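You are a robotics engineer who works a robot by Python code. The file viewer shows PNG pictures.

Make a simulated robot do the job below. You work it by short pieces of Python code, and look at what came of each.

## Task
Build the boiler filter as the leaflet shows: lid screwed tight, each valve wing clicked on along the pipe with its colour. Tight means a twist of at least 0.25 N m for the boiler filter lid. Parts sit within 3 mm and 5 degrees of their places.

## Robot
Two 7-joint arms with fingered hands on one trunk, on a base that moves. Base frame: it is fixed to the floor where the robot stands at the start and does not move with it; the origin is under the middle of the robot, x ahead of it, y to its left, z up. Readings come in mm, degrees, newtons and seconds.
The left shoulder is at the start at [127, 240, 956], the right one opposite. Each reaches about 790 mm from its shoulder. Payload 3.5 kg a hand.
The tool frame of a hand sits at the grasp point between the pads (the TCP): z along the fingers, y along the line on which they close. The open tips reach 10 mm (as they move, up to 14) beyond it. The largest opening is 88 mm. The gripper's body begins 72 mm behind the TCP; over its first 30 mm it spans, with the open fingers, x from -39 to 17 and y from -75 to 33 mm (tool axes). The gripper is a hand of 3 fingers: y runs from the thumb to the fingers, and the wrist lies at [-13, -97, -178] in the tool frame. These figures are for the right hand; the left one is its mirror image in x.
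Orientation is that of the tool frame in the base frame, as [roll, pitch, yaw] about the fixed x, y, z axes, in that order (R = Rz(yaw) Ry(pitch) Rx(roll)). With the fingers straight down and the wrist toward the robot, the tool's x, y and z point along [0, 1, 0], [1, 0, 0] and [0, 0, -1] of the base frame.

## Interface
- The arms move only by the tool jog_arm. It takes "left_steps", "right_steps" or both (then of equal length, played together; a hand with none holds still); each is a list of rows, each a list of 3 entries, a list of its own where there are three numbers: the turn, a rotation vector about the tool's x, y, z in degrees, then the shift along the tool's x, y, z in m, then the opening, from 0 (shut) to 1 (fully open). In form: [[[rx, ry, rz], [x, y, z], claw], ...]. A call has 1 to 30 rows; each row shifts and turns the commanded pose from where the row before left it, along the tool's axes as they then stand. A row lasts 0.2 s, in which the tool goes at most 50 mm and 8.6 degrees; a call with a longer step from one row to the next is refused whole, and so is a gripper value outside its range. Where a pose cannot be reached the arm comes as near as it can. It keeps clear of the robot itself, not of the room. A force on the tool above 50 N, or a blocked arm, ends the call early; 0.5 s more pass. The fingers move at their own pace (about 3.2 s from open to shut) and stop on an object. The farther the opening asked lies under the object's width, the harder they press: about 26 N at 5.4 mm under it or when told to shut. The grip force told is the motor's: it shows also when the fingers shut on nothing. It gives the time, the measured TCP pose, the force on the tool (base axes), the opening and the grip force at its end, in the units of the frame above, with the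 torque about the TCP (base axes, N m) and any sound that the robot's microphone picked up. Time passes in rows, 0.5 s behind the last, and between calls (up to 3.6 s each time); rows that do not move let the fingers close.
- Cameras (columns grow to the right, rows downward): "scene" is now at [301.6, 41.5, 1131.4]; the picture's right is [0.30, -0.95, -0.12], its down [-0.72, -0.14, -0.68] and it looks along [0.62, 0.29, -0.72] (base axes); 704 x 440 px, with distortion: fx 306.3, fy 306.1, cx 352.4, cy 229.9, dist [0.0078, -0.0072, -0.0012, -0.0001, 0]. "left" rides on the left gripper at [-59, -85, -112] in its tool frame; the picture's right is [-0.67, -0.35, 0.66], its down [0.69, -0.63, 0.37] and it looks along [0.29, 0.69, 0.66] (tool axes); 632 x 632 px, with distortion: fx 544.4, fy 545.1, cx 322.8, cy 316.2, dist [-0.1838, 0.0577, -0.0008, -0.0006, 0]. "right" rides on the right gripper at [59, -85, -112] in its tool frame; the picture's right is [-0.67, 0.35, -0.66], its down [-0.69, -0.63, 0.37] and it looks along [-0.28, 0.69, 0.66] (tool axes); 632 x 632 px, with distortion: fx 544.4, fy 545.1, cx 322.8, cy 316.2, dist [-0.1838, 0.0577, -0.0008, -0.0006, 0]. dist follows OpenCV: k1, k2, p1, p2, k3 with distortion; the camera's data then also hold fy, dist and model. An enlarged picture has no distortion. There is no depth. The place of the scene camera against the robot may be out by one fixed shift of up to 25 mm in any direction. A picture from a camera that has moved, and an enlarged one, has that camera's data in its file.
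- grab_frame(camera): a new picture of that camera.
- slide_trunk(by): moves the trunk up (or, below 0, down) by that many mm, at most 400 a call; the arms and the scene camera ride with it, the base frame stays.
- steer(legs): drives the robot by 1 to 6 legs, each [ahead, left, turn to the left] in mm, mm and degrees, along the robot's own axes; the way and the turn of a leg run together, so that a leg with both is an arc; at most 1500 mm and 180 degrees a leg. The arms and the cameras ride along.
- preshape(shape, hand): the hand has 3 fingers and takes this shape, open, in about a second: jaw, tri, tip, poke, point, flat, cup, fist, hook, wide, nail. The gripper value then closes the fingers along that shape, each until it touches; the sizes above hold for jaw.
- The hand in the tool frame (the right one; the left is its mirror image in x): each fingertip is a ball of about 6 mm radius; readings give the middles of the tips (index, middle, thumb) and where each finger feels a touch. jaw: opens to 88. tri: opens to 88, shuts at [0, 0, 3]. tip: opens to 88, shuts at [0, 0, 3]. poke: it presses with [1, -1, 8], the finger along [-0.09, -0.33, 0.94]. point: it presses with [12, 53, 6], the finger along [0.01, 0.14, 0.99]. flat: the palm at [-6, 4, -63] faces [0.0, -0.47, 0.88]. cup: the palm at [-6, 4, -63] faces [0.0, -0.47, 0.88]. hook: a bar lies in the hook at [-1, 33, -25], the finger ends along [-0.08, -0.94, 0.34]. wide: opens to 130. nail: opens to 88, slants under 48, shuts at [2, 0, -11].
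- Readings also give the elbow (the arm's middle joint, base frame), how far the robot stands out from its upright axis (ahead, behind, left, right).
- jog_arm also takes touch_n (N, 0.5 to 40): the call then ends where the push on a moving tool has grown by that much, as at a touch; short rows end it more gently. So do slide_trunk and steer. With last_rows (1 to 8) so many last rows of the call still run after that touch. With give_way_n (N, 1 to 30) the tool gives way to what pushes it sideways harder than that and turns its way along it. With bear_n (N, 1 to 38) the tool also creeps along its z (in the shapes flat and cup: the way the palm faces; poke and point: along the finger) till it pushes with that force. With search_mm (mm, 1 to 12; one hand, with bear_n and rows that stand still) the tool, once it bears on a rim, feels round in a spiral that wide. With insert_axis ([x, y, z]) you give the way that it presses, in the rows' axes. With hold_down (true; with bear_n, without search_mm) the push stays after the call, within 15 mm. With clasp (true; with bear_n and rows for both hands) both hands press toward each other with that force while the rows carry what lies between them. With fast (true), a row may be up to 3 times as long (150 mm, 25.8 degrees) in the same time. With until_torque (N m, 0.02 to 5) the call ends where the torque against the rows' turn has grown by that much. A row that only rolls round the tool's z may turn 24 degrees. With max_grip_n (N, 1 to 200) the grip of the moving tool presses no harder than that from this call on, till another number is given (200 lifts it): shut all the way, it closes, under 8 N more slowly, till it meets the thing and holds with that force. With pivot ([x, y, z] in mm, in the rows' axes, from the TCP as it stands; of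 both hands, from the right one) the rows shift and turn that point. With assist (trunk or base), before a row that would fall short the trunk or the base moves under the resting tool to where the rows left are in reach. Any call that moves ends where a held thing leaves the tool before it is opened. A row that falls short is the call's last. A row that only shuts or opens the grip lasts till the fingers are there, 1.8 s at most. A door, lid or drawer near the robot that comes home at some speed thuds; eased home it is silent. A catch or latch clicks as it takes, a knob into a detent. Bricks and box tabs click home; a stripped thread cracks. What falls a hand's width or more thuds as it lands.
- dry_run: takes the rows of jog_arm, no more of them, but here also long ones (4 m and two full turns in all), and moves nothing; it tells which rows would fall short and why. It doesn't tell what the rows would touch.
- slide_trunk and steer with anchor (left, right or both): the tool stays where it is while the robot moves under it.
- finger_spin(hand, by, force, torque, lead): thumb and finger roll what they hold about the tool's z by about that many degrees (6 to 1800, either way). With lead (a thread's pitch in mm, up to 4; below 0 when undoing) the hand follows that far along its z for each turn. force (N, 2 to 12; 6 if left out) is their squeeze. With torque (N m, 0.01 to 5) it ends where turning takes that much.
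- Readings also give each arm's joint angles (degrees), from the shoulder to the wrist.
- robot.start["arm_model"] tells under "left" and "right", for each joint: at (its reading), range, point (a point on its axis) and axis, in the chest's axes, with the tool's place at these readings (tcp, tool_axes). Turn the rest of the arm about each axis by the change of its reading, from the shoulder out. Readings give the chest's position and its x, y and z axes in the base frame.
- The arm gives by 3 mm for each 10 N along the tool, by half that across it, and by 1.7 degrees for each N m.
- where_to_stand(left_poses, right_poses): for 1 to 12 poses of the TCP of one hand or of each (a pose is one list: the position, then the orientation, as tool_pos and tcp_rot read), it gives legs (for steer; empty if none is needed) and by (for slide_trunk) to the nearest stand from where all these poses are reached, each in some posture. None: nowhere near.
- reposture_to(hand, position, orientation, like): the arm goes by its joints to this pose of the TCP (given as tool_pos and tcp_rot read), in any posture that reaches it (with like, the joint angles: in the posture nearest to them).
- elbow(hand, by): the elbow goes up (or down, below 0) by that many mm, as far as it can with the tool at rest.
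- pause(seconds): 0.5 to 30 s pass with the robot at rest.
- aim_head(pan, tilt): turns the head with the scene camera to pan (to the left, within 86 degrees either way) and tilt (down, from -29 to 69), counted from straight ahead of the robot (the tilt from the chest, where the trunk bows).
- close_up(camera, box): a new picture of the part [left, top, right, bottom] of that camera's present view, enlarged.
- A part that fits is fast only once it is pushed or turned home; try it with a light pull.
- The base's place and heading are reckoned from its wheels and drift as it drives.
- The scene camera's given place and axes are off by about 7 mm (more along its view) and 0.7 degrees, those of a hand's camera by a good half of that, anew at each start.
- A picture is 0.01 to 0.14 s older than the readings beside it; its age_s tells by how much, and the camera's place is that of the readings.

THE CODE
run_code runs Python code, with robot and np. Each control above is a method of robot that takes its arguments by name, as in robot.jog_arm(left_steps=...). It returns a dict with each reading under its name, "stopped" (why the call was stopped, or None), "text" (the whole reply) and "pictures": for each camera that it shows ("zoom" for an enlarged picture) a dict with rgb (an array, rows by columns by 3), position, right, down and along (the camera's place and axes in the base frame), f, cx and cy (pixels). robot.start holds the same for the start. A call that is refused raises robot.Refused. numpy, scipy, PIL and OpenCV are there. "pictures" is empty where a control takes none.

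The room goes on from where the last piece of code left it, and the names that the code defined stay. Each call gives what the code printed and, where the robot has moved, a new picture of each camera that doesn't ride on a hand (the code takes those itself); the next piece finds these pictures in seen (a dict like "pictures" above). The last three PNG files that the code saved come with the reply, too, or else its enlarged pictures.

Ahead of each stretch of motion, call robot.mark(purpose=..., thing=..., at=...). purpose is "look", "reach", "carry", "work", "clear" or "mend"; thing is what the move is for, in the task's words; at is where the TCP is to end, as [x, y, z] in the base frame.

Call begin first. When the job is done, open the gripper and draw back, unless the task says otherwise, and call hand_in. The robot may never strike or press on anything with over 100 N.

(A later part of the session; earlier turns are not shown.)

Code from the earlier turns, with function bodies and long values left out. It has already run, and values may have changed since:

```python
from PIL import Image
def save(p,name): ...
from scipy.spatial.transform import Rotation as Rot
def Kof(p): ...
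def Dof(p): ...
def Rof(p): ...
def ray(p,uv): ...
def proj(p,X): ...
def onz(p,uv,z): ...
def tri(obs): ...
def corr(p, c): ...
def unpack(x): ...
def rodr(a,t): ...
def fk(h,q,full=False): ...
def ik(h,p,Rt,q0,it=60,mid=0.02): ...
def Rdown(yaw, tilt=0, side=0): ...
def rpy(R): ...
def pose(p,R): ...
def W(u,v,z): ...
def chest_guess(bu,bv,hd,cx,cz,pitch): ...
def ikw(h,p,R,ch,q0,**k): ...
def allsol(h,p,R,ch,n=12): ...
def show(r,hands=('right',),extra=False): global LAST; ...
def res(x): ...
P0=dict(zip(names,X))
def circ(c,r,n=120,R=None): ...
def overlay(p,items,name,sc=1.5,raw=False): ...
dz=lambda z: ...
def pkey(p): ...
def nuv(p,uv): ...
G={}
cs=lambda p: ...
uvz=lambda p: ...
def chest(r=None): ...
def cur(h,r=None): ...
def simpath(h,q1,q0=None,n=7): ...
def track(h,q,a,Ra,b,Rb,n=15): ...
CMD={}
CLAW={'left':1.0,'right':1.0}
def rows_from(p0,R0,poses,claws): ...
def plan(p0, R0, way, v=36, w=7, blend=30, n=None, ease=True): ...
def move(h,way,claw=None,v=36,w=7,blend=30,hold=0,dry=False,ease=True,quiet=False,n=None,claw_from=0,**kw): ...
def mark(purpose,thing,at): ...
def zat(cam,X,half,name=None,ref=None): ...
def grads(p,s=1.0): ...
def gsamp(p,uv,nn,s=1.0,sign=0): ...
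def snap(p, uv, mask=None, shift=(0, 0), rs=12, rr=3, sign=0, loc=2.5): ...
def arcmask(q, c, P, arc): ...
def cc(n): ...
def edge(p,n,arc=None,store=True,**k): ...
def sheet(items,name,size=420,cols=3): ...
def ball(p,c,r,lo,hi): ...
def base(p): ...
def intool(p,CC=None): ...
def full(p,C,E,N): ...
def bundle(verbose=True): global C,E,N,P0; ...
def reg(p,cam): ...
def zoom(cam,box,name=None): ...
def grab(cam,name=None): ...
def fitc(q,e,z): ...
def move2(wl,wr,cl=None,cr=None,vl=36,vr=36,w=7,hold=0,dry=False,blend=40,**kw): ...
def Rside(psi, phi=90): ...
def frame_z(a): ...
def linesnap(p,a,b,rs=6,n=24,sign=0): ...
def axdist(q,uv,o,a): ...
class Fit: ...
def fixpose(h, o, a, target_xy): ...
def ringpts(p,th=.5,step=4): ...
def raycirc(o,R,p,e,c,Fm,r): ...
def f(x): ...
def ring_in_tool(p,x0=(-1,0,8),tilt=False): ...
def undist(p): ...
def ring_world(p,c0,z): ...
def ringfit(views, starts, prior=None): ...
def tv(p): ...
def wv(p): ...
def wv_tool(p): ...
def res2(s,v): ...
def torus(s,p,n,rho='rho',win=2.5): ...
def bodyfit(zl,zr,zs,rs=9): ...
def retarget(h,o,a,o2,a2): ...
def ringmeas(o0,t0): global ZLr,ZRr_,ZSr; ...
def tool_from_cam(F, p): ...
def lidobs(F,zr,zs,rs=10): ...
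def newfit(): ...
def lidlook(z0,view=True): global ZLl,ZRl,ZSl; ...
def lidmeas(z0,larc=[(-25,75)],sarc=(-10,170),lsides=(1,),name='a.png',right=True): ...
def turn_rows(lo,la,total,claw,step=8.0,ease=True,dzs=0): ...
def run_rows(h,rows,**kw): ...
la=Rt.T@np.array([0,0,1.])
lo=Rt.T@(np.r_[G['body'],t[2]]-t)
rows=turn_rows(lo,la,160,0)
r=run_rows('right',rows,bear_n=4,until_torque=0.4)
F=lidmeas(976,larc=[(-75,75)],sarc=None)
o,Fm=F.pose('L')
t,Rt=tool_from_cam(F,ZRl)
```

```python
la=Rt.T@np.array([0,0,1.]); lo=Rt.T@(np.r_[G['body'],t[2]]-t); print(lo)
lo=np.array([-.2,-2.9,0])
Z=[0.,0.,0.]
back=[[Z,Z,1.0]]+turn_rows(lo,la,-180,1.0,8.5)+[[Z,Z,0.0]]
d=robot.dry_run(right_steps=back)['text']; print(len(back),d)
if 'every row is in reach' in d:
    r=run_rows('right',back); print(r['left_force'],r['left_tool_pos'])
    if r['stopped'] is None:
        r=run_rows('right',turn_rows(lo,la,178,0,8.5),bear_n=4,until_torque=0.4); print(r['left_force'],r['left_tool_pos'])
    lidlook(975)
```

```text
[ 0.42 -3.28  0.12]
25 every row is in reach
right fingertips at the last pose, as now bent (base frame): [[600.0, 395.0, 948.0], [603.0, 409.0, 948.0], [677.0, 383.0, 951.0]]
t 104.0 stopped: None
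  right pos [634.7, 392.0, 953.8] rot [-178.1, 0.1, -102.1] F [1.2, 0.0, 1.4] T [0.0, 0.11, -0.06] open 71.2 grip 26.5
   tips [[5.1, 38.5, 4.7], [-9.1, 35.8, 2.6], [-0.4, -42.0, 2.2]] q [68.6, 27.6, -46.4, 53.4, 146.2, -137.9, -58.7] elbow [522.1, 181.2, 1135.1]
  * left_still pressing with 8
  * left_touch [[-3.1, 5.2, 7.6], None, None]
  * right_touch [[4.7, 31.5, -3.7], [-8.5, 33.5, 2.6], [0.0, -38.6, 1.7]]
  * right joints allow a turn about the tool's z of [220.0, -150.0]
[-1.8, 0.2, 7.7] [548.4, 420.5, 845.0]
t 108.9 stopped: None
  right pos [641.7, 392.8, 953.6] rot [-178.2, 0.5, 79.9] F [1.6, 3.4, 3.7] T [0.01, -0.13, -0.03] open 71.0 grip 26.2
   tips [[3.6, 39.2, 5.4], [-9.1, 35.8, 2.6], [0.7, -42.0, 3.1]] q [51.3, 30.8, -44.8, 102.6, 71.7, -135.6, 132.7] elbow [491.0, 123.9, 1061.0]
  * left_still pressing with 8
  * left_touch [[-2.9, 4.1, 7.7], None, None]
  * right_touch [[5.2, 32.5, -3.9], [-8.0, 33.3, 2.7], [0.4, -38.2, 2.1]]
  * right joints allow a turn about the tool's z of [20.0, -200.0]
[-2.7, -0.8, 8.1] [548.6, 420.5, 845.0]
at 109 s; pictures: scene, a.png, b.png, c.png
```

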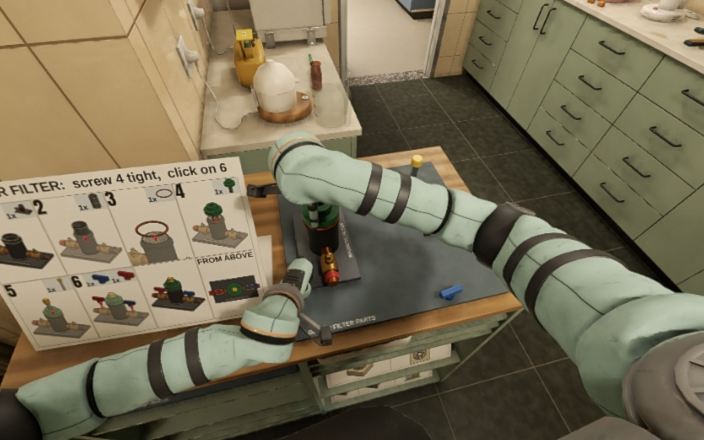

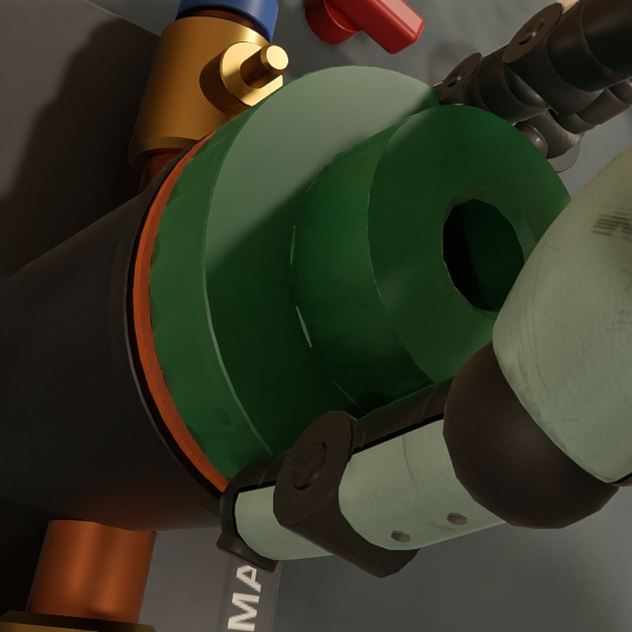

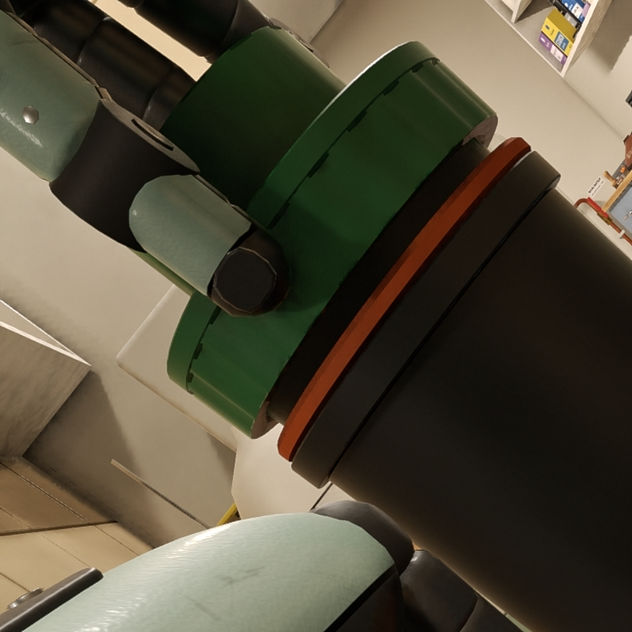

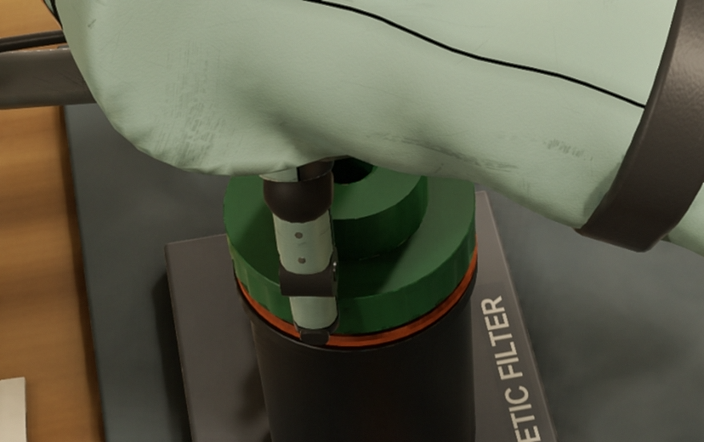

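```python
F=lidmeas(974.7,larc=[(-75,75)],sarc=None)
o,Fm=F.pose('L'); t,Rt=tool_from_cam(F,ZRl); print(t,Rt.T@(o-t),np.degrees(Rt.T@Fm[:,2]),np.degrees(Rt.T@[0,0,1]))
```

```text
rn=30.88(0.06), nt=0.05(0.25), rsh=36.40(0.08), rbo=33.89(0.05), sh=-11.92(0.29), sh1=-11.39(0.25), rs1=36.15(0.10), rk=22.73(0.05), zd=-19.14(0.34), rd=36.36(0.07), zs=-33.98(0.10), rt=11.62(0.08), L.x=640.07(0.39), L.y=394.40(0.12), L.z=975.78(0.37), L.tx=-1.01(0.32), L.ty=-0.22(0.12), l_0=-1.17(0.47), l_1=-0.76(0.06), l_2=0.92(0.29), s_0=-0.99(0.61), s_1=-0.18(0.09), s_2=-0.14(0.79), r_0=-0.97(0.54), r_1=2.31(0.26), r_2=2.66(0.65)
rms [('ss', 'rbo', 0.32), ('rc', 'rk', 0.18), ('lc', 'rd', 0.15), ('rc', 'rd', 0.4)]
skirt offset [ 2.79 -0.11 -3.  ]
[640.12 395.16 956.44] [ -0.91  -0.53 -19.33] [ -0.84  -2.77 -57.22] [ -0.45  -1.81 -57.27]
at 109 s; pictures: a.png
```

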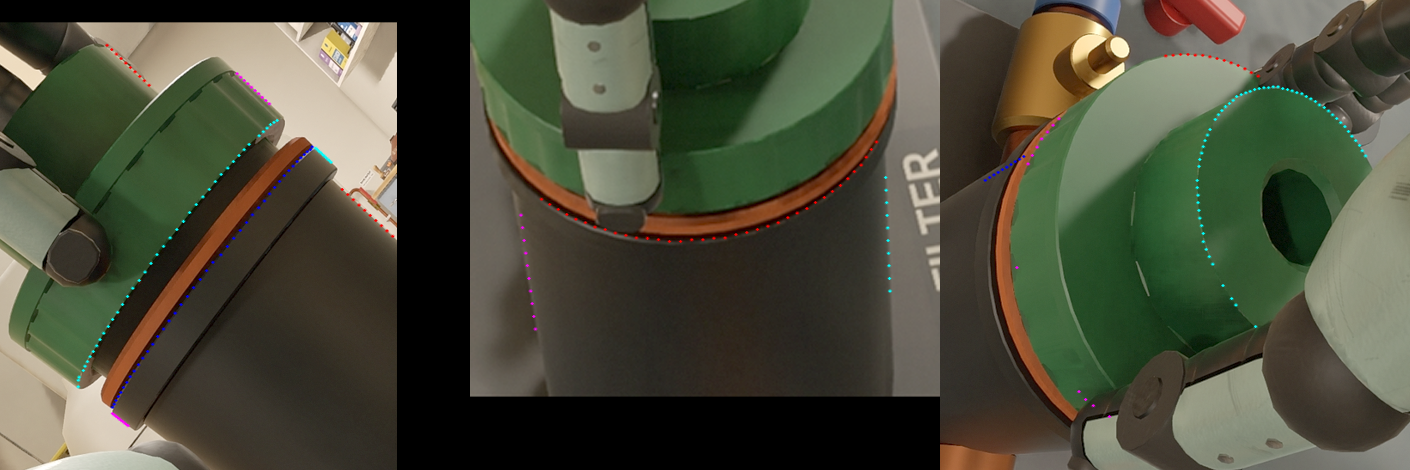

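```python
def lidz():
    F=newfit(); F.obj('L',np.r_[G['body'],LZ],(.15,.5,3),st=.3)
    F.line(ZLl,'B',-13,-17,'rsh',rs=12);F.line(ZLl,'B',-22,-36,'rbo',sides=(1,),rs=12);F.solve(False)
    F.circle(ZLl,'B','sh','rsh',(-70,70),rs=5,rr=1,sign=-1); F.solve(False)
    F.circle(ZLl,'L','zs','rd',(-70,70),rs=5,rr=1,sign=1); F.line(ZLl,'L',-24,-32,'rd',sides=(1,),rs=5); F.solve(False); F.view('a.png',600)
    print('lid top z',round(F.v['L.z'],2),'y',round(F.v['L.y']-G['body'][1],2),'ty',round(F.v['L.ty'],2)); return F.v['L.z']
LZ=975; LZ=lidz()
def stroke():
    r=run_rows('right',[[Z,Z,1.0]]+turn_rows(lo,la,-178,1.0,8.5)+[[Z,Z,0.0]])
    if r['stopped'] is None:
        r=run_rows('right',turn_rows(lo,la,178,0,8.5),bear_n=4,until_torque=0.2); print(r['left_force'],r['left_tool_pos'])
    return r
r=stroke(); lidlook(0); LZ-=1; LZ=lidz()
```

```text
lid top z 974.97 y -0.04 ty 0.09
t 117.9 stopped: None
  right pos [636.4, 392.5, 951.5] rot [-177.9, 0.4, -102.2] F [1.6, 1.0, 2.5] T [0.01, 0.01, 0.01] open 67.7 grip 26.2
   tips [[5.1, 34.9, 3.4], [-9.1, 35.8, 2.6], [-1.0, -42.7, 4.0]] q [69.1, 29.0, -49.6, 54.2, 146.4, -134.1, -61.5] elbow [526.4, 175.1, 1137.9]
  * left_still pressing with 8
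  * left_touch [[-2.7, 3.5, 7.8], None, None]
  * right_touch [[4.8, 33.2, 4.5], [-8.5, 32.5, 3.2], [-0.2, -39.4, -1.0]]
  * right joints allow a turn about the tool's z of [190.0, -150.0]
t 122.8 stopped: None
  right pos [641.5, 392.6, 951.1] rot [-177.9, 0.5, 80.3] F [2.8, 4.6, 3.6] T [0.04, 0.01, 0.02] open 67.7 grip 25.8
   tips [[6.3, 35.5, 2.3], [-9.1, 35.8, 2.6], [0.9, -41.7, 3.2]] q [54.8, 34.6, -50.3, 102.6, 74.1, -130.9, 134.3] elbow [502.5, 114.9, 1084.9]
  * left_still pressing with 8
  * left_touch [[-3.2, 4.0, 8.0], None, None]
  * right_touch [[4.8, 33.5, 4.3], [-7.4, 33.3, 2.8], [2.7, -39.9, -0.1]]
  * right joints allow a turn about the tool's z of [20.0, -200.0]
[-0.3, -0.9, 7.4] [548.7, 420.4, 845.0]
lid top z 973.94 y -0.03 ty 0.09
at 123 s; pictures: scene, b.png, c.png, a.png
```

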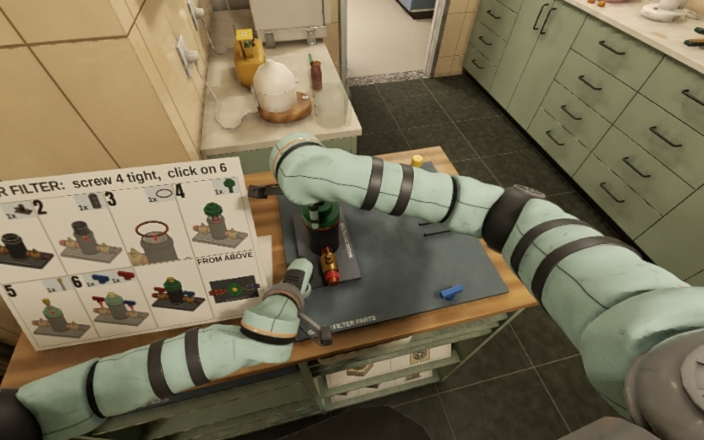

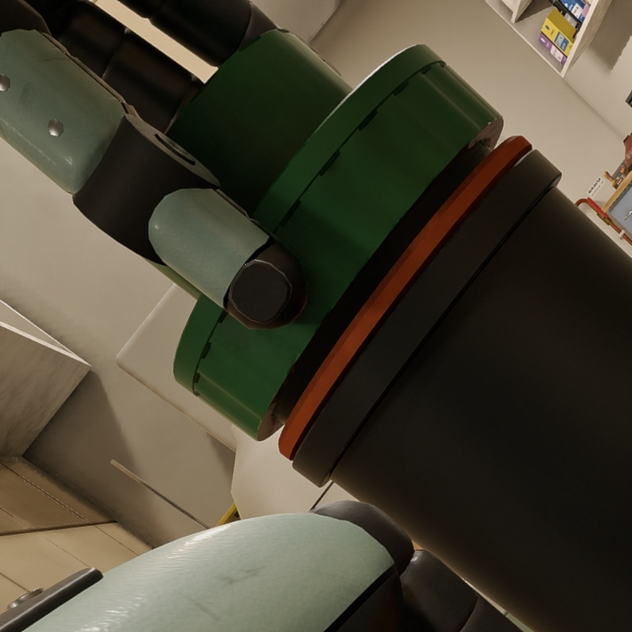

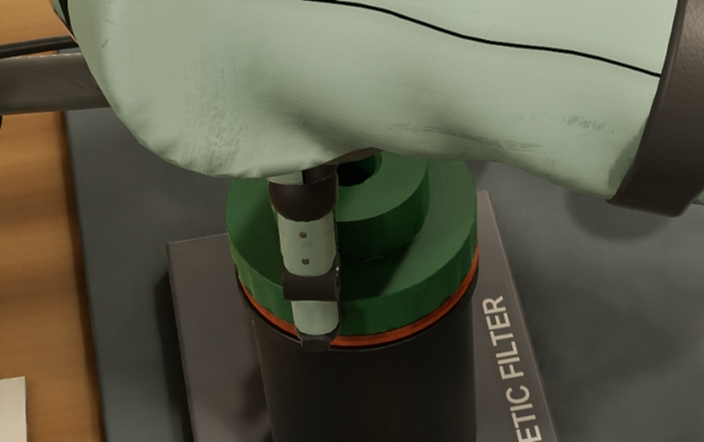

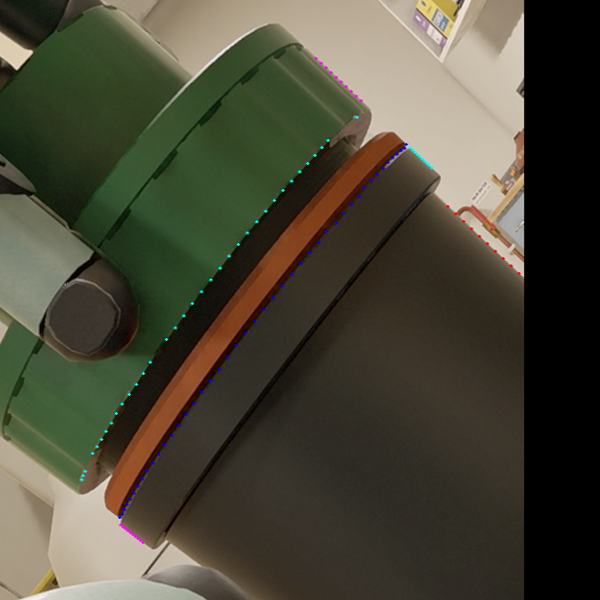

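```python
r=stroke(); ZLl=zoom('left',[0,0,280,280]); LZ-=.8; LZ=lidz()
```

```text
t 132.0 stopped: None
  right pos [636.3, 391.2, 949.2] rot [-178.0, 0.1, -102.4] F [1.3, -1.7, 0.0] T [-0.01, 0.04, -0.01] open 63.3 grip 25.5
   tips [[5.4, 35.1, 3.7], [-9.1, 35.8, 2.6], [1.3, -42.1, 2.1]] q [69.9, 29.7, -52.4, 53.9, 147.2, -131.9, -63.4] elbow [528.8, 172.0, 1141.9]
  * left_still pressing with 8
  * left_touch [[-2.8, 4.6, 8.6], None, None]
  * right_touch [[4.2, 32.8, 3.3], [-9.1, 33.1, 2.9], [0.4, -38.8, 0.6]]
  * right joints allow a turn about the tool's z of [190.0, -150.0]
t 136.8 stopped: None
  right pos [641.7, 393.3, 946.6] rot [-178.0, 0.5, 80.1] F [4.1, 10.6, 4.9] T [0.03, -0.01, 0.0] open 62.7 grip 26.5
   tips [[5.2, 36.2, 2.5], [-8.2, 36.9, 3.4], [2.6, -41.0, 2.3]] q [56.9, 36.2, -53.9, 102.6, 74.8, -128.1, 135.9] elbow [506.9, 112.3, 1094.7]
  * left_still pressing with 8
  * left_touch [[-2.9, 3.9, 7.9], None, None]
  * right_touch [[4.4, 33.5, 3.9], [-8.1, 34.2, 3.0], [0.2, -37.6, -0.1]]
  * right joints allow a turn about the tool's z of [20.0, -210.0]
[-0.9, -3.4, 8.0] [548.7, 420.7, 844.9]
lid top z 972.96 y 0.09 ty 0.09
at 137 s; pictures: scene, a.png
```

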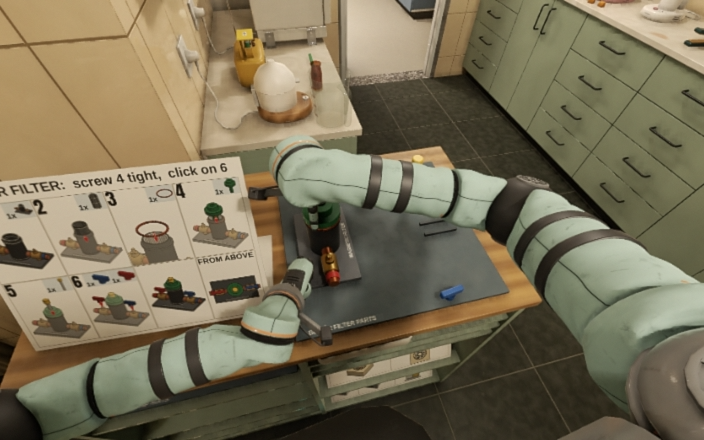

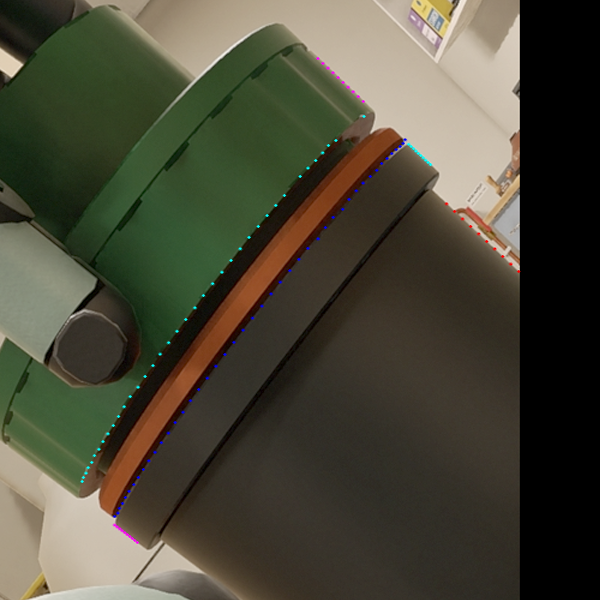

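```python
lo=np.array([-1.3,-3.0,0])
def back_rows(shift,ang=-178):
    p,R=cur('right'); rows=turn_rows(lo,la,ang,1.0,8.5); Rk=R.copy()
    for i,row in enumerate(rows):
        if i<4: row[1]=[float(x) for x in np.array(row[1])+Rk.T@np.array(shift)/4000]
        Rk=Rk@Rot.from_rotvec(row[0],degrees=True).as_matrix()
    return [[Z,Z,1.0]]+rows+[[Z,Z,0.0]]
def stroke(shift):
    r=run_rows('right',back_rows(shift))
    if r['stopped'] is None:
        r=run_rows('right',turn_rows(lo,la,178,0,8.5,dzs=1.0),until_torque=0.2); print(r['left_force'],r['left_tool_pos'])
    return r
r=stroke([.8,2.0,5.0]); ZLl=zoom('left',[0,0,280,280]); LZ-=.8; LZ=lidz()
```

```text
t 145.1 stopped: None
  right pos [636.1, 390.9, 950.3] rot [-177.9, 0.3, -102.0] F [4.8, -1.2, 0.2] T [-0.02, 0.01, -0.03] open 72.7 grip 26.2
   tips [[4.4, 37.2, 6.0], [-9.4, 36.7, 3.4], [0.0, -40.9, 2.8]] q [70.6, 30.1, -53.7, 53.9, 147.9, -131.2, -64.2] elbow [527.1, 175.0, 1146.5]
  * left_still pressing with 8
  * left_touch [[-3.1, 4.2, 7.5], None, None]
  * right_touch [[5.2, 33.4, -2.0], [-9.4, 33.3, 3.4], [0.6, -38.7, 1.6]]
  * right joints allow a turn about the tool's z of [190.0, -150.0]
t 150.0 stopped: None
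  right pos [641.8, 394.5, 950.5] rot [-178.1, 0.2, 79.8] F [-2.9, 3.9, 0.0] T [0.03, -0.02, 0.01] open 72.9 grip 26.0
   tips [[4.4, 37.2, 6.0], [-9.0, 37.0, 2.4], [0.0, -40.9, 2.8]] q [59.2, 37.4, -56.3, 102.4, 76.3, -126.6, 137.1] elbow [513.1, 114.2, 1102.4]
  * left_still pressing with 8
  * left_touch [[-2.3, 4.4, 8.3], None, None]
  * right_touch [[4.7, 32.7, -1.1], [-9.1, 32.3, 3.1], [0.2, -38.4, 1.9]]
  * right joints allow a turn about the tool's z of [20.0, -200.0]
[0.6, -1.5, 8.2] [548.8, 420.3, 844.8]
lid top z 971.96 y 0.19 ty 0.09
at 150 s; pictures: scene, a.png
```

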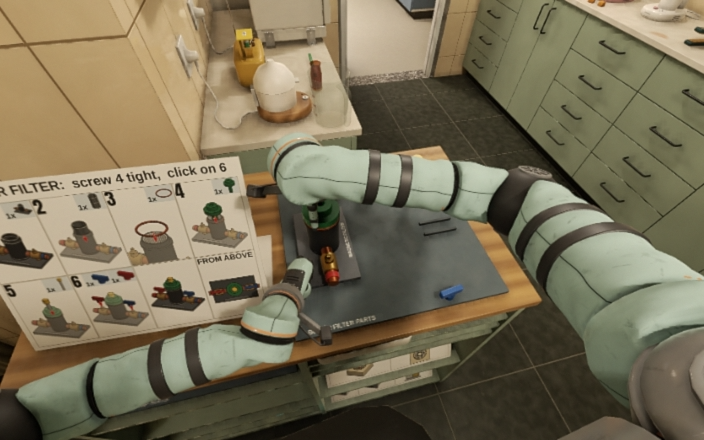

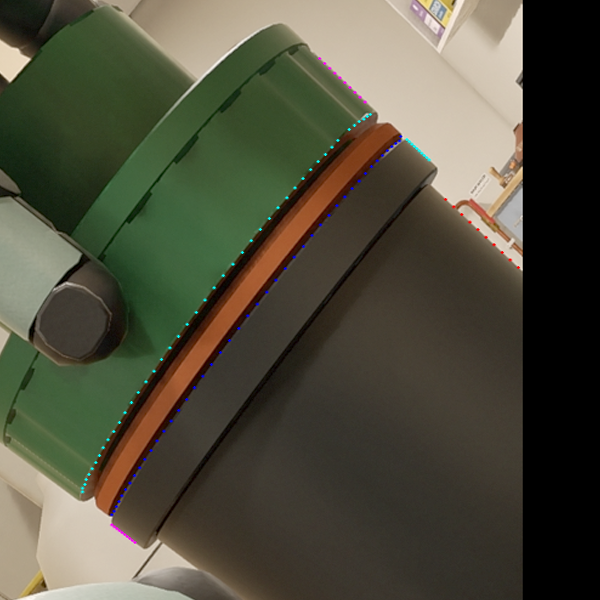

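```python
lo=np.array([-1.6,-2.3,0])
r=stroke([-.5,.75,-.5]); ZLl=zoom('left',[0,0,280,280]); LZ-=.6; LZ=lidz()
```

```text
t 158.6 stopped: None
  right pos [637.4, 391.3, 950.6] rot [-178.0, 0.2, -102.1] F [0.5, -0.6, 1.3] T [0.02, 0.05, -0.03] open 69.7 grip 26.1
   tips [[5.4, 35.9, 4.7], [-10.4, 36.3, 3.7], [-0.2, -41.2, 2.8]] q [71.1, 30.1, -54.7, 53.3, 148.3, -130.5, -64.9] elbow [528.5, 175.6, 1145.3]
  * left_still pressing with 8
  * left_touch [[-3.1, 4.7, 8.2], None, None]
  * right_touch [[4.5, 33.1, 3.9], [-9.4, 33.1, 2.6], [0.3, -38.4, -0.2]]
  * right joints allow a turn about the tool's z of [190.0, -150.0]
t 163.5 stopped: None
  right pos [643.0, 393.0, 950.4] rot [-177.8, 0.6, 80.2] F [0.2, 2.0, -0.6] T [0.01, -0.02, 0.04] open 68.2 grip 26.6
   tips [[6.7, 35.3, 2.8], [-8.7, 35.7, 2.5], [-0.2, -41.2, 2.8]] q [61.1, 38.7, -58.8, 102.3, 77.2, -124.4, 137.1] elbow [518.2, 112.7, 1115.2]
  * left_still pressing with 8
  * left_touch [[-2.9, 3.8, 7.9], None, None]
  * right_touch [[6.0, 31.7, 3.9], [-8.0, 32.5, 3.6], [0.2, -39.2, 0.0]]
  * right joints allow a turn about the tool's z of [20.0, -200.0]
[-0.3, -0.2, 8.2] [549.0, 420.2, 844.8]
lid top z 970.95 y 0.09 ty 0.06
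at 163 s; pictures: scene, a.png
```

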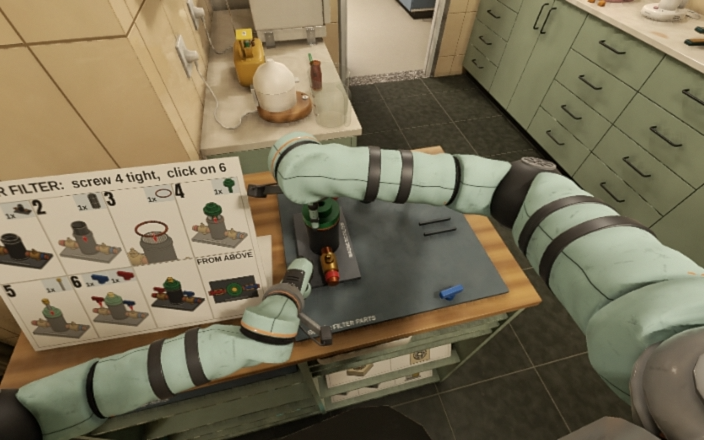

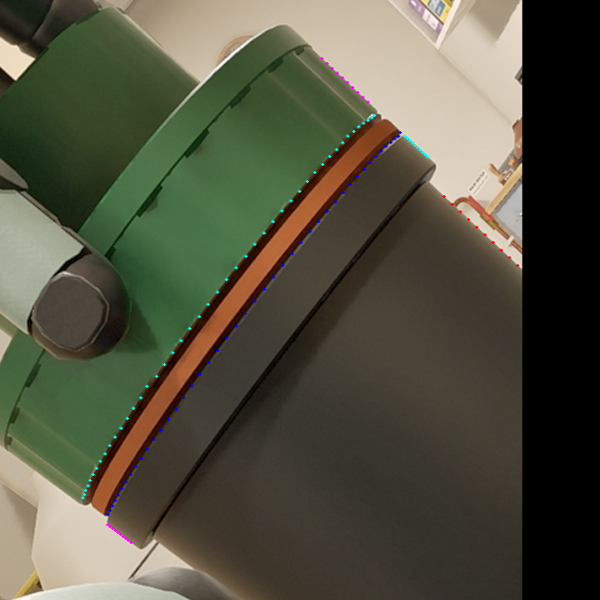

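```python
r=stroke([0,.3,-.5]); ZLl=zoom('left',[0,0,280,280]); LZ-=.3; LZ=lidz()
```

```text
t 171.4 stopped: None
  right pos [639.6, 390.3, 950.9] rot [-178.1, 0.1, -101.9] F [1.0, -0.4, -0.9] T [-0.05, -0.03, 0.03] open 66.7 grip 25.4
   tips [[4.5, 38.1, 3.4], [-9.7, 37.8, 2.8], [-0.1, -40.2, 2.9]] q [71.7, 30.2, -55.9, 52.7, 148.9, -130.1, -65.8] elbow [530.9, 177.1, 1152.9]
  * left_still pressing with 8
  * left_touch [[-3.2, 3.5, 7.8], None, None]
  * right_touch [[3.8, 34.7, 4.0], [-8.6, 34.2, 2.8], [-0.3, -38.1, 2.4]]
  * right joints allow a turn about the tool's z of [190.0, -150.0]
t 173.5 stopped: stopped in row 9 (right hand): the torque grew by the amount asked; the commanded pose is now the measured one
  right pos [637.7, 392.9, 950.8] rot [-178.0, 0.1, -160.7] F [-1.5, -0.9, 1.4] T [0.0, 0.07, 0.17] open 66.5 grip 25.8
   tips [[4.5, 38.1, 3.4], [-9.3, 38.0, 1.9], [-0.1, -40.2, 2.9]] q [58.6, 45.5, -49.5, 82.4, 119.9, -83.7, -28.1] elbow [514.4, 74.7, 1127.5]
  * left_still pressing with 8
  * left_touch [[-2.2, 5.0, 8.3], None, None]
  * right_touch [[4.8, 34.4, 4.0], [-9.1, 34.3, 3.4], [0.4, -37.3, 0.4]]
  * right joints allow a turn about the tool's z of [140.0, -210.0]
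  * stopped in row 9 (right hand) the torque grew by the amount asked; the commanded pose is now the measured one
[-0.5, -0.1, 8.1] [549.2, 420.3, 844.9]
lid top z 970.63 y -0.08 ty 0.04
at 174 s; pictures: scene, a.png
```

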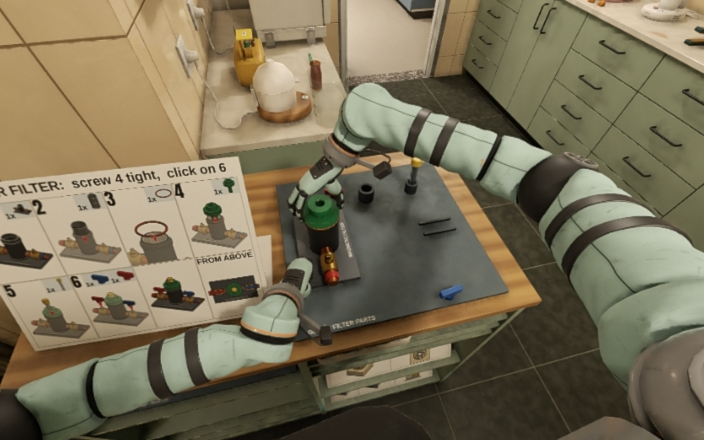

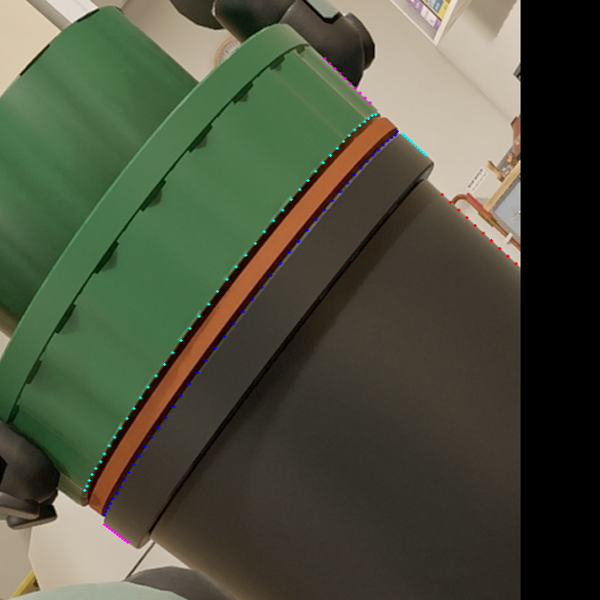

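```python
ZRa=zoom('right',[95,250,440,595]); ZSa=zoom('scene',[270,180,400,295])
r=run_rows('right',turn_rows(lo,la,30,0,1.5,ease=False),until_torque=0.24); print(r['left_force'],r['left_tool_pos'])
ZLl=zoom('left',[0,0,280,280]); LZ=lidz(); ZRb=zoom('right',[95,250,440,595]); ZSb=zoom('scene',[270,180,400,295])
Image.fromarray(np.hstack([ZRa['rgb'],ZRb['rgb']])).save('b.png'); Image.fromarray(np.hstack([ZSa['rgb'],ZSb['rgb']])).save('c.png')
```

```text
t 174.8 stopped: stopped in row 4 (right hand): the torque grew by the amount asked; the commanded pose is now the measured one
  right pos [637.0, 393.7, 950.3] rot [-178.2, -0.2, -163.6] F [-0.4, -3.3, 0.8] T [0.13, 0.05, 0.46] open 66.6 grip 25.8
   tips [[5.6, 36.8, 3.3], [-9.3, 38.0, 1.9], [-1.8, -41.8, 3.0]] q [58.2, 46.0, -49.6, 83.7, 118.3, -81.9, -25.3] elbow [511.5, 73.5, 1124.6]
  * left_still pressing with 8
  * left_touch [[-3.3, 3.9, 8.1], None, None]
  * right_touch [[4.8, 34.1, 3.6], [-8.7, 33.9, 3.3], [-1.3, -37.3, 0.8]]
  * right joints allow a turn about the tool's z of [130.0, -100.0]
  * stopped in row 4 (right hand) the torque grew by the amount asked; the commanded pose is now the measured one
[-0.3, 0.8, 8.2] [548.6, 419.9, 845.8]
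lid top z 970.64 y -0.04 ty 0.06
at 175 s; pictures: scene, a.png, b.png, c.png
```

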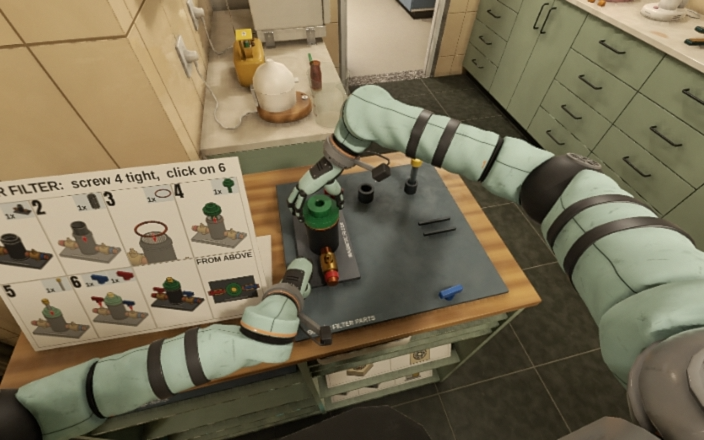

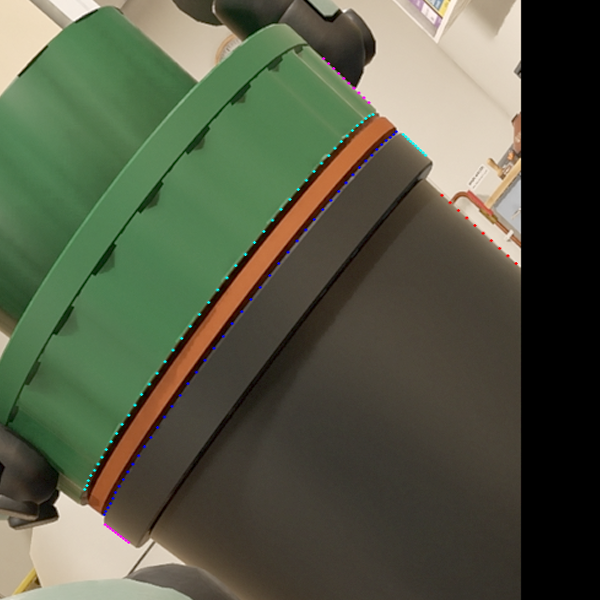

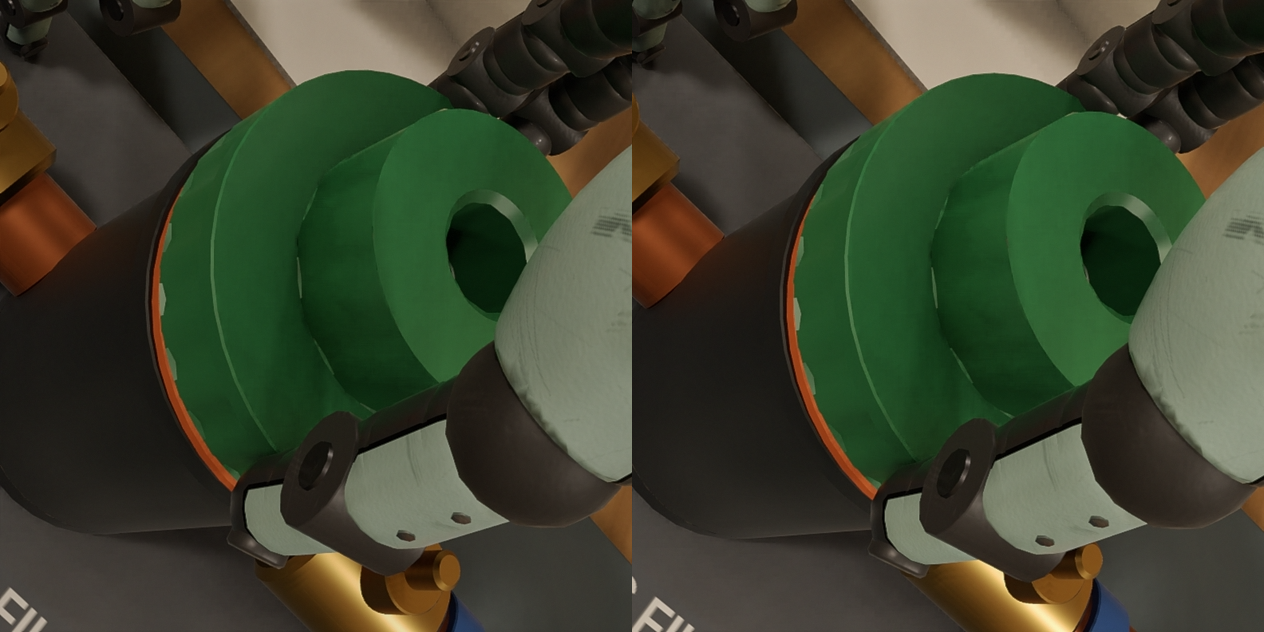

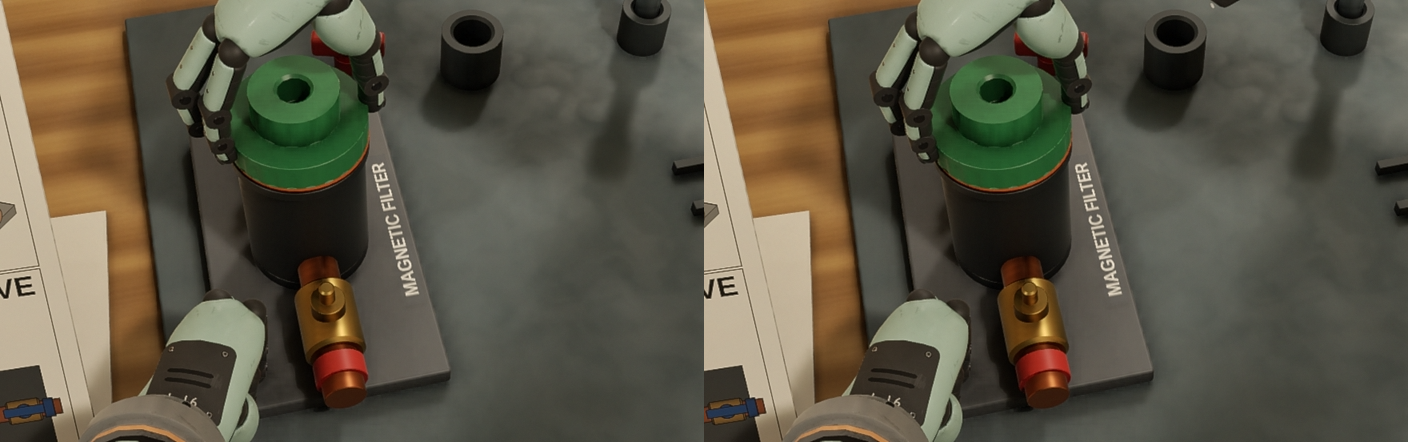

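```python
mark('clear','boiler filter lid',CMD['right'][0]+dz(50))
r=run_rows('right',[[Z,Z,1.0]])
ZRc=zoom('right',[95,250,440,595]); ZSc=zoom('scene',[270,180,400,295]); ZLc=zoom('left',[0,0,280,280])
p,R=CMD['right']; Rg=Rdown(55); pm=np.r_[G['yel'],936.4-8+3.3]
mark('reach','magnet rod',pm)
way=[(p+dz(55),Rdown(102)),(pm+np.array([-20,25,62]),Rg),(pm+dz(30),Rg)]
r=move('right',way,claw=46/88,claw_from=3,v=28,blend=25,hold=1)
R31=grab('right','a.png'); S31=grab('scene'); ZR31=zat('right',cc('yt')-dz(35),55,'b.png',R31); ZS31=zat('scene',cc('yt')-dz(40),60,None,S31); ZS31b=zoom('scene',[270,180,400,295],'c.png')
```

```text
t 176.5 stopped: None
  right pos [636.1, 393.9, 949.6] rot [-177.9, -0.2, -164.4] F [0.6, 1.0, 0.3] T [-0.03, 0.02, -0.02] open 85.5 grip 0.1
   tips [[4.7, 49.9, 1.6], [-9.3, 49.2, 3.5], [0.0, -49.1, 1.5]] q [58.2, 46.1, -49.8, 84.1, 117.6, -81.4, -24.4] elbow [514.4, 70.5, 1125.2]
  * left_mean force [-0.2, 0.52, 8.05]
  * left_still pressing with 8
  * left_touch [[-2.6, 5.3, 9.1], None, None]
  * right_mean force [0.25, -0.48, 0.07]
  * right joints allow a turn about the tool's z of [130.0, -100.0]
t 181.0 stopped: None
  right pos [816.0, 176.7, 962.8] rot [180.0, 0.1, 145.1] F [-0.3, -0.5, 0.7] T [-0.01, -0.02, -0.01] open 46.0 grip 0.0
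   tips [[5.1, 28.8, 2.9], [-9.4, 28.5, 4.2], [-0.6, -30.4, 3.0]] q [53.7, 59.6, -40.0, 58.6, 113.2, -69.0, -18.9] elbow [499.3, 1.9, 1153.1]
  * left_still pressing with 8
  * left_touch [[-2.6, 5.1, 7.9], None, None]
  * right joints allow a turn about the tool's z of [140.0, -20.0]
at 181 s; pictures: scene, a.png, b.png, c.png
```

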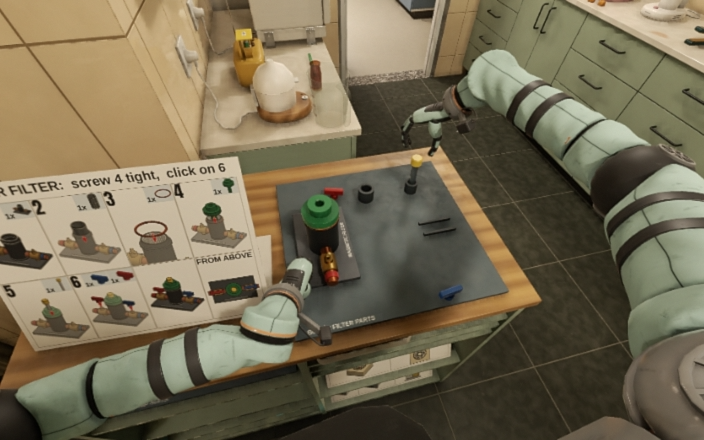

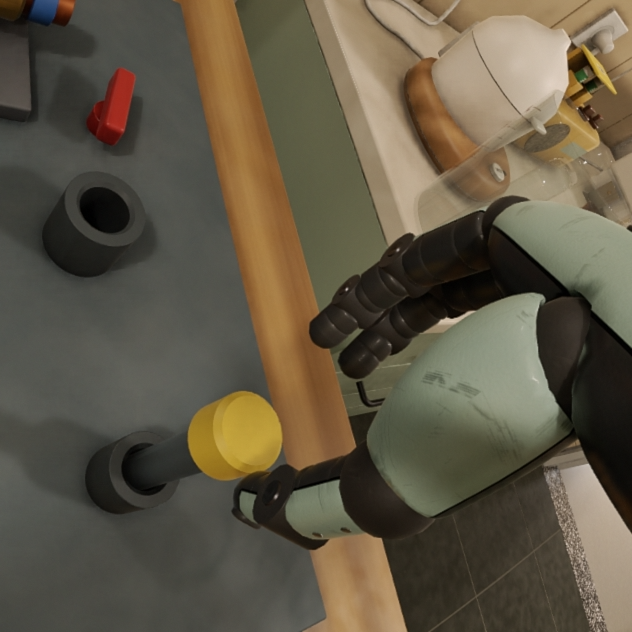

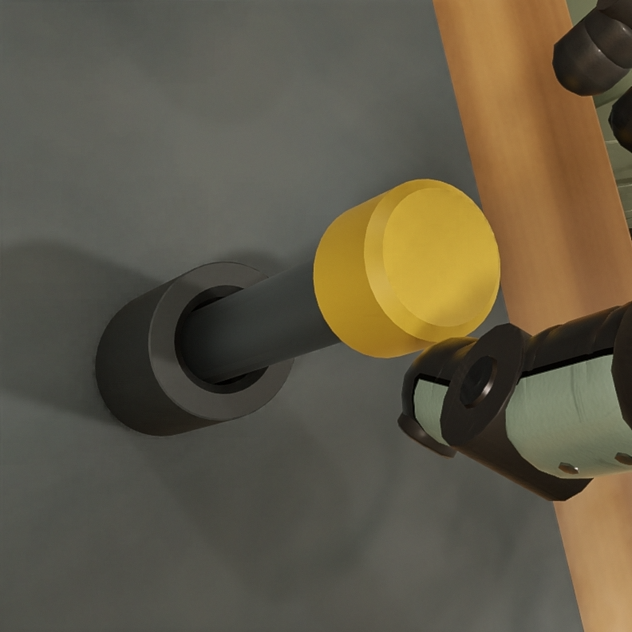

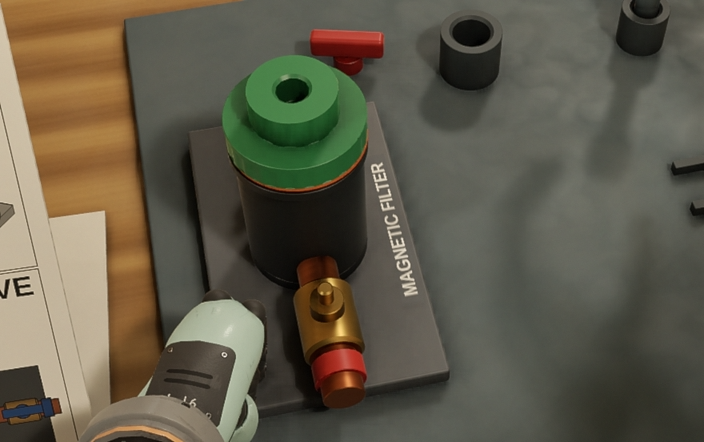

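```python
ZR31w=zat('right',P0['wingR'],35,None,R31)
F=Fit(); F.obj('M',cc('yt'),(2,2,.5),st=2); F.par(rtop=(11.03,.1),rcap=(13,1),zc=(-18,3),rr=(7,1))
F.circle(ZR31,'M',0,'rtop',(-110,110),rs=10,rr=2); F.circle(ZS31,'M',0,'rtop',None,rs=6,rr=1); F.solve(False)
F.seg(ZR31,'M','rcap',(350,210),(385,193)); F.seg(ZR31,'M','rr',(235,293),(305,263)); F.seg(ZR31,'M','rr',(275,365),(332,346)); F.cp(ZR31,'M','zc','rcap',[(330,226),(314,270),(325,318),(360,353)])
F.solve(False)
F.ob=[o for o in F.ob if len(o[5])>6]
F.circle(ZR31,'M','zc','rcap',(-80,80),rs=3,rr=1);F.circle(ZS31,'M','zc','rcap',(-80,80),rs=3,rr=1);F.line(ZS31,'M',-35,-60,'rr',rs=4);F.line(ZS31,'M',-4,-16,'rcap',rs=3)
F.solve(); F.view('a.png'); t,Rt=tool_from_cam(F,ZR31); o,Fm=F.pose('M'); print(t,cur('right')[0],CMD['right'][0],Rt.T@(o-t))
```

```text
M.x=814.08(1.01), M.y=176.29(0.75), M.z=936.45(0.46), M.tx=0.07(0.20), M.ty=0.02(0.07), rtop=11.02(0.05), rcap=13.00(0.06), zc=-17.71(0.13), rr=7.87(0.05), r_0=0.67(0.93), r_1=0.44(0.77), r_2=0.22(0.66), s_0=-0.57(1.00), s_1=-0.36(0.77), s_2=-0.43(0.86)
rms []
[816.1  177.04 962.62] [816.  176.7 962.8] [814.33 176.54 961.7 ] [ 1.25 -1.77 26.17]
at 181 s; pictures: a.png
```

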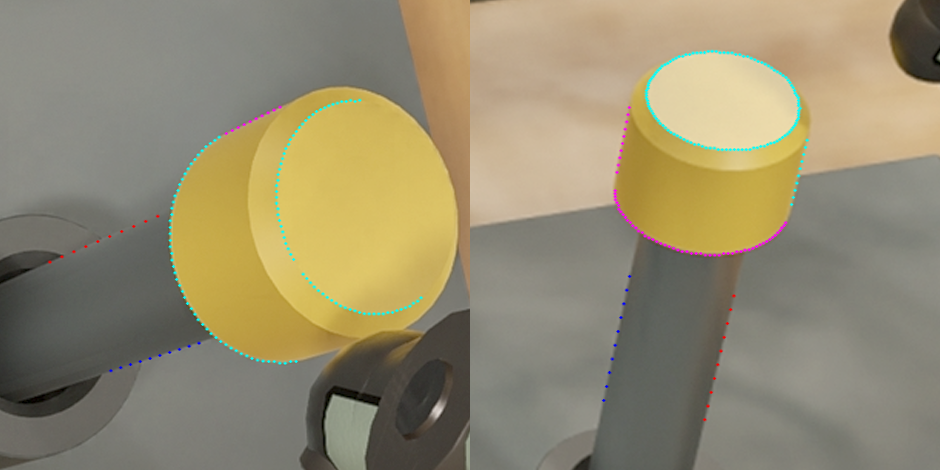

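```python
MAGP=dict(rtop=(11.02,.05),rcap=(13.0,.06),zc=(-17.71,.13),rr=(7.87,.05))
CMD['right']=(t.copy(),CMD['right'][1])
pm=np.r_[o[:2],929.9]-Rg@np.array([-1.6,-.5,0])
r=move('right',[(pm+dz(14),Rg),(pm,Rg)],claw=36/88,v=14,blend=6,quiet=True)
r=move('right',[(pm,Rg)],claw=0,hold=1,max_grip_n=14)
mark('carry','magnet rod',np.r_[G['body'],983])
r=move('right',[(pm+dz(42),Rg)],v=13)
R32=grab('right'); ZR32=zat('right',pm+dz(42-40),65,'a.png',R32); ZS32=zat('scene',pm+dz(42-40),65,'b.png')
```

```text
t 182.5 stopped: None
  * left_still pressing with 8
  * left_touch [[-3.1, 5.8, 8.0], None, None]
  * right joints allow a turn about the tool's z of [140.0, -20.0]
t 184.4 stopped: None
  right pos [814.0, 177.0, 931.1] rot [179.9, 0.1, 145.1] F [0.3, 0.4, 0.5] T [0.02, 0.03, -0.02] open 18.3 grip 9.6
   tips [[5.3, 14.4, 3.4], [-10.0, 13.9, 3.0], [0.0, -17.0, 1.8]] q [51.2, 57.4, -39.6, 56.9, 111.6, -65.8, -22.1] elbow [491.9, 5.1, 1138.7]
  * left_mean force [-0.91, 0.74, 8.21]
  * left_still pressing with 8
  * left_touch [[-3.1, 5.4, 8.1], None, None]
  * right_mean force [0.06, -0.12, 0.01]
  * right_touch [[3.2, 10.6, 2.1], [-7.9, 11.2, 3.1], [-0.4, -13.6, 1.7]]
  * right joints allow a turn about the tool's z of [140.0, -20.0]
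t 185.9 stopped: None
  right pos [813.1, 177.4, 971.5] rot [180.0, 0.1, 145.1] F [0.1, -0.5, -1.0] T [0.01, 0.02, -0.02] open 17.8 grip 14.1
   tips [[4.8, 12.9, 3.2], [-10.0, 13.9, 3.0], [0.0, -17.4, 2.2]] q [53.5, 60.7, -39.3, 60.9, 112.9, -69.8, -16.8] elbow [496.9, -2.5, 1156.5]
  * left_still pressing with 8
  * left_touch [[-3.4, 5.0, 7.9], None, None]
  * right_touch [[3.6, 10.6, 3.3], [-7.8, 10.7, 2.8], [-0.8, -12.8, 1.9]]
  * right joints allow a turn about the tool's z of [150.0, -30.0]
at 186 s; pictures: scene, a.png, b.png
```

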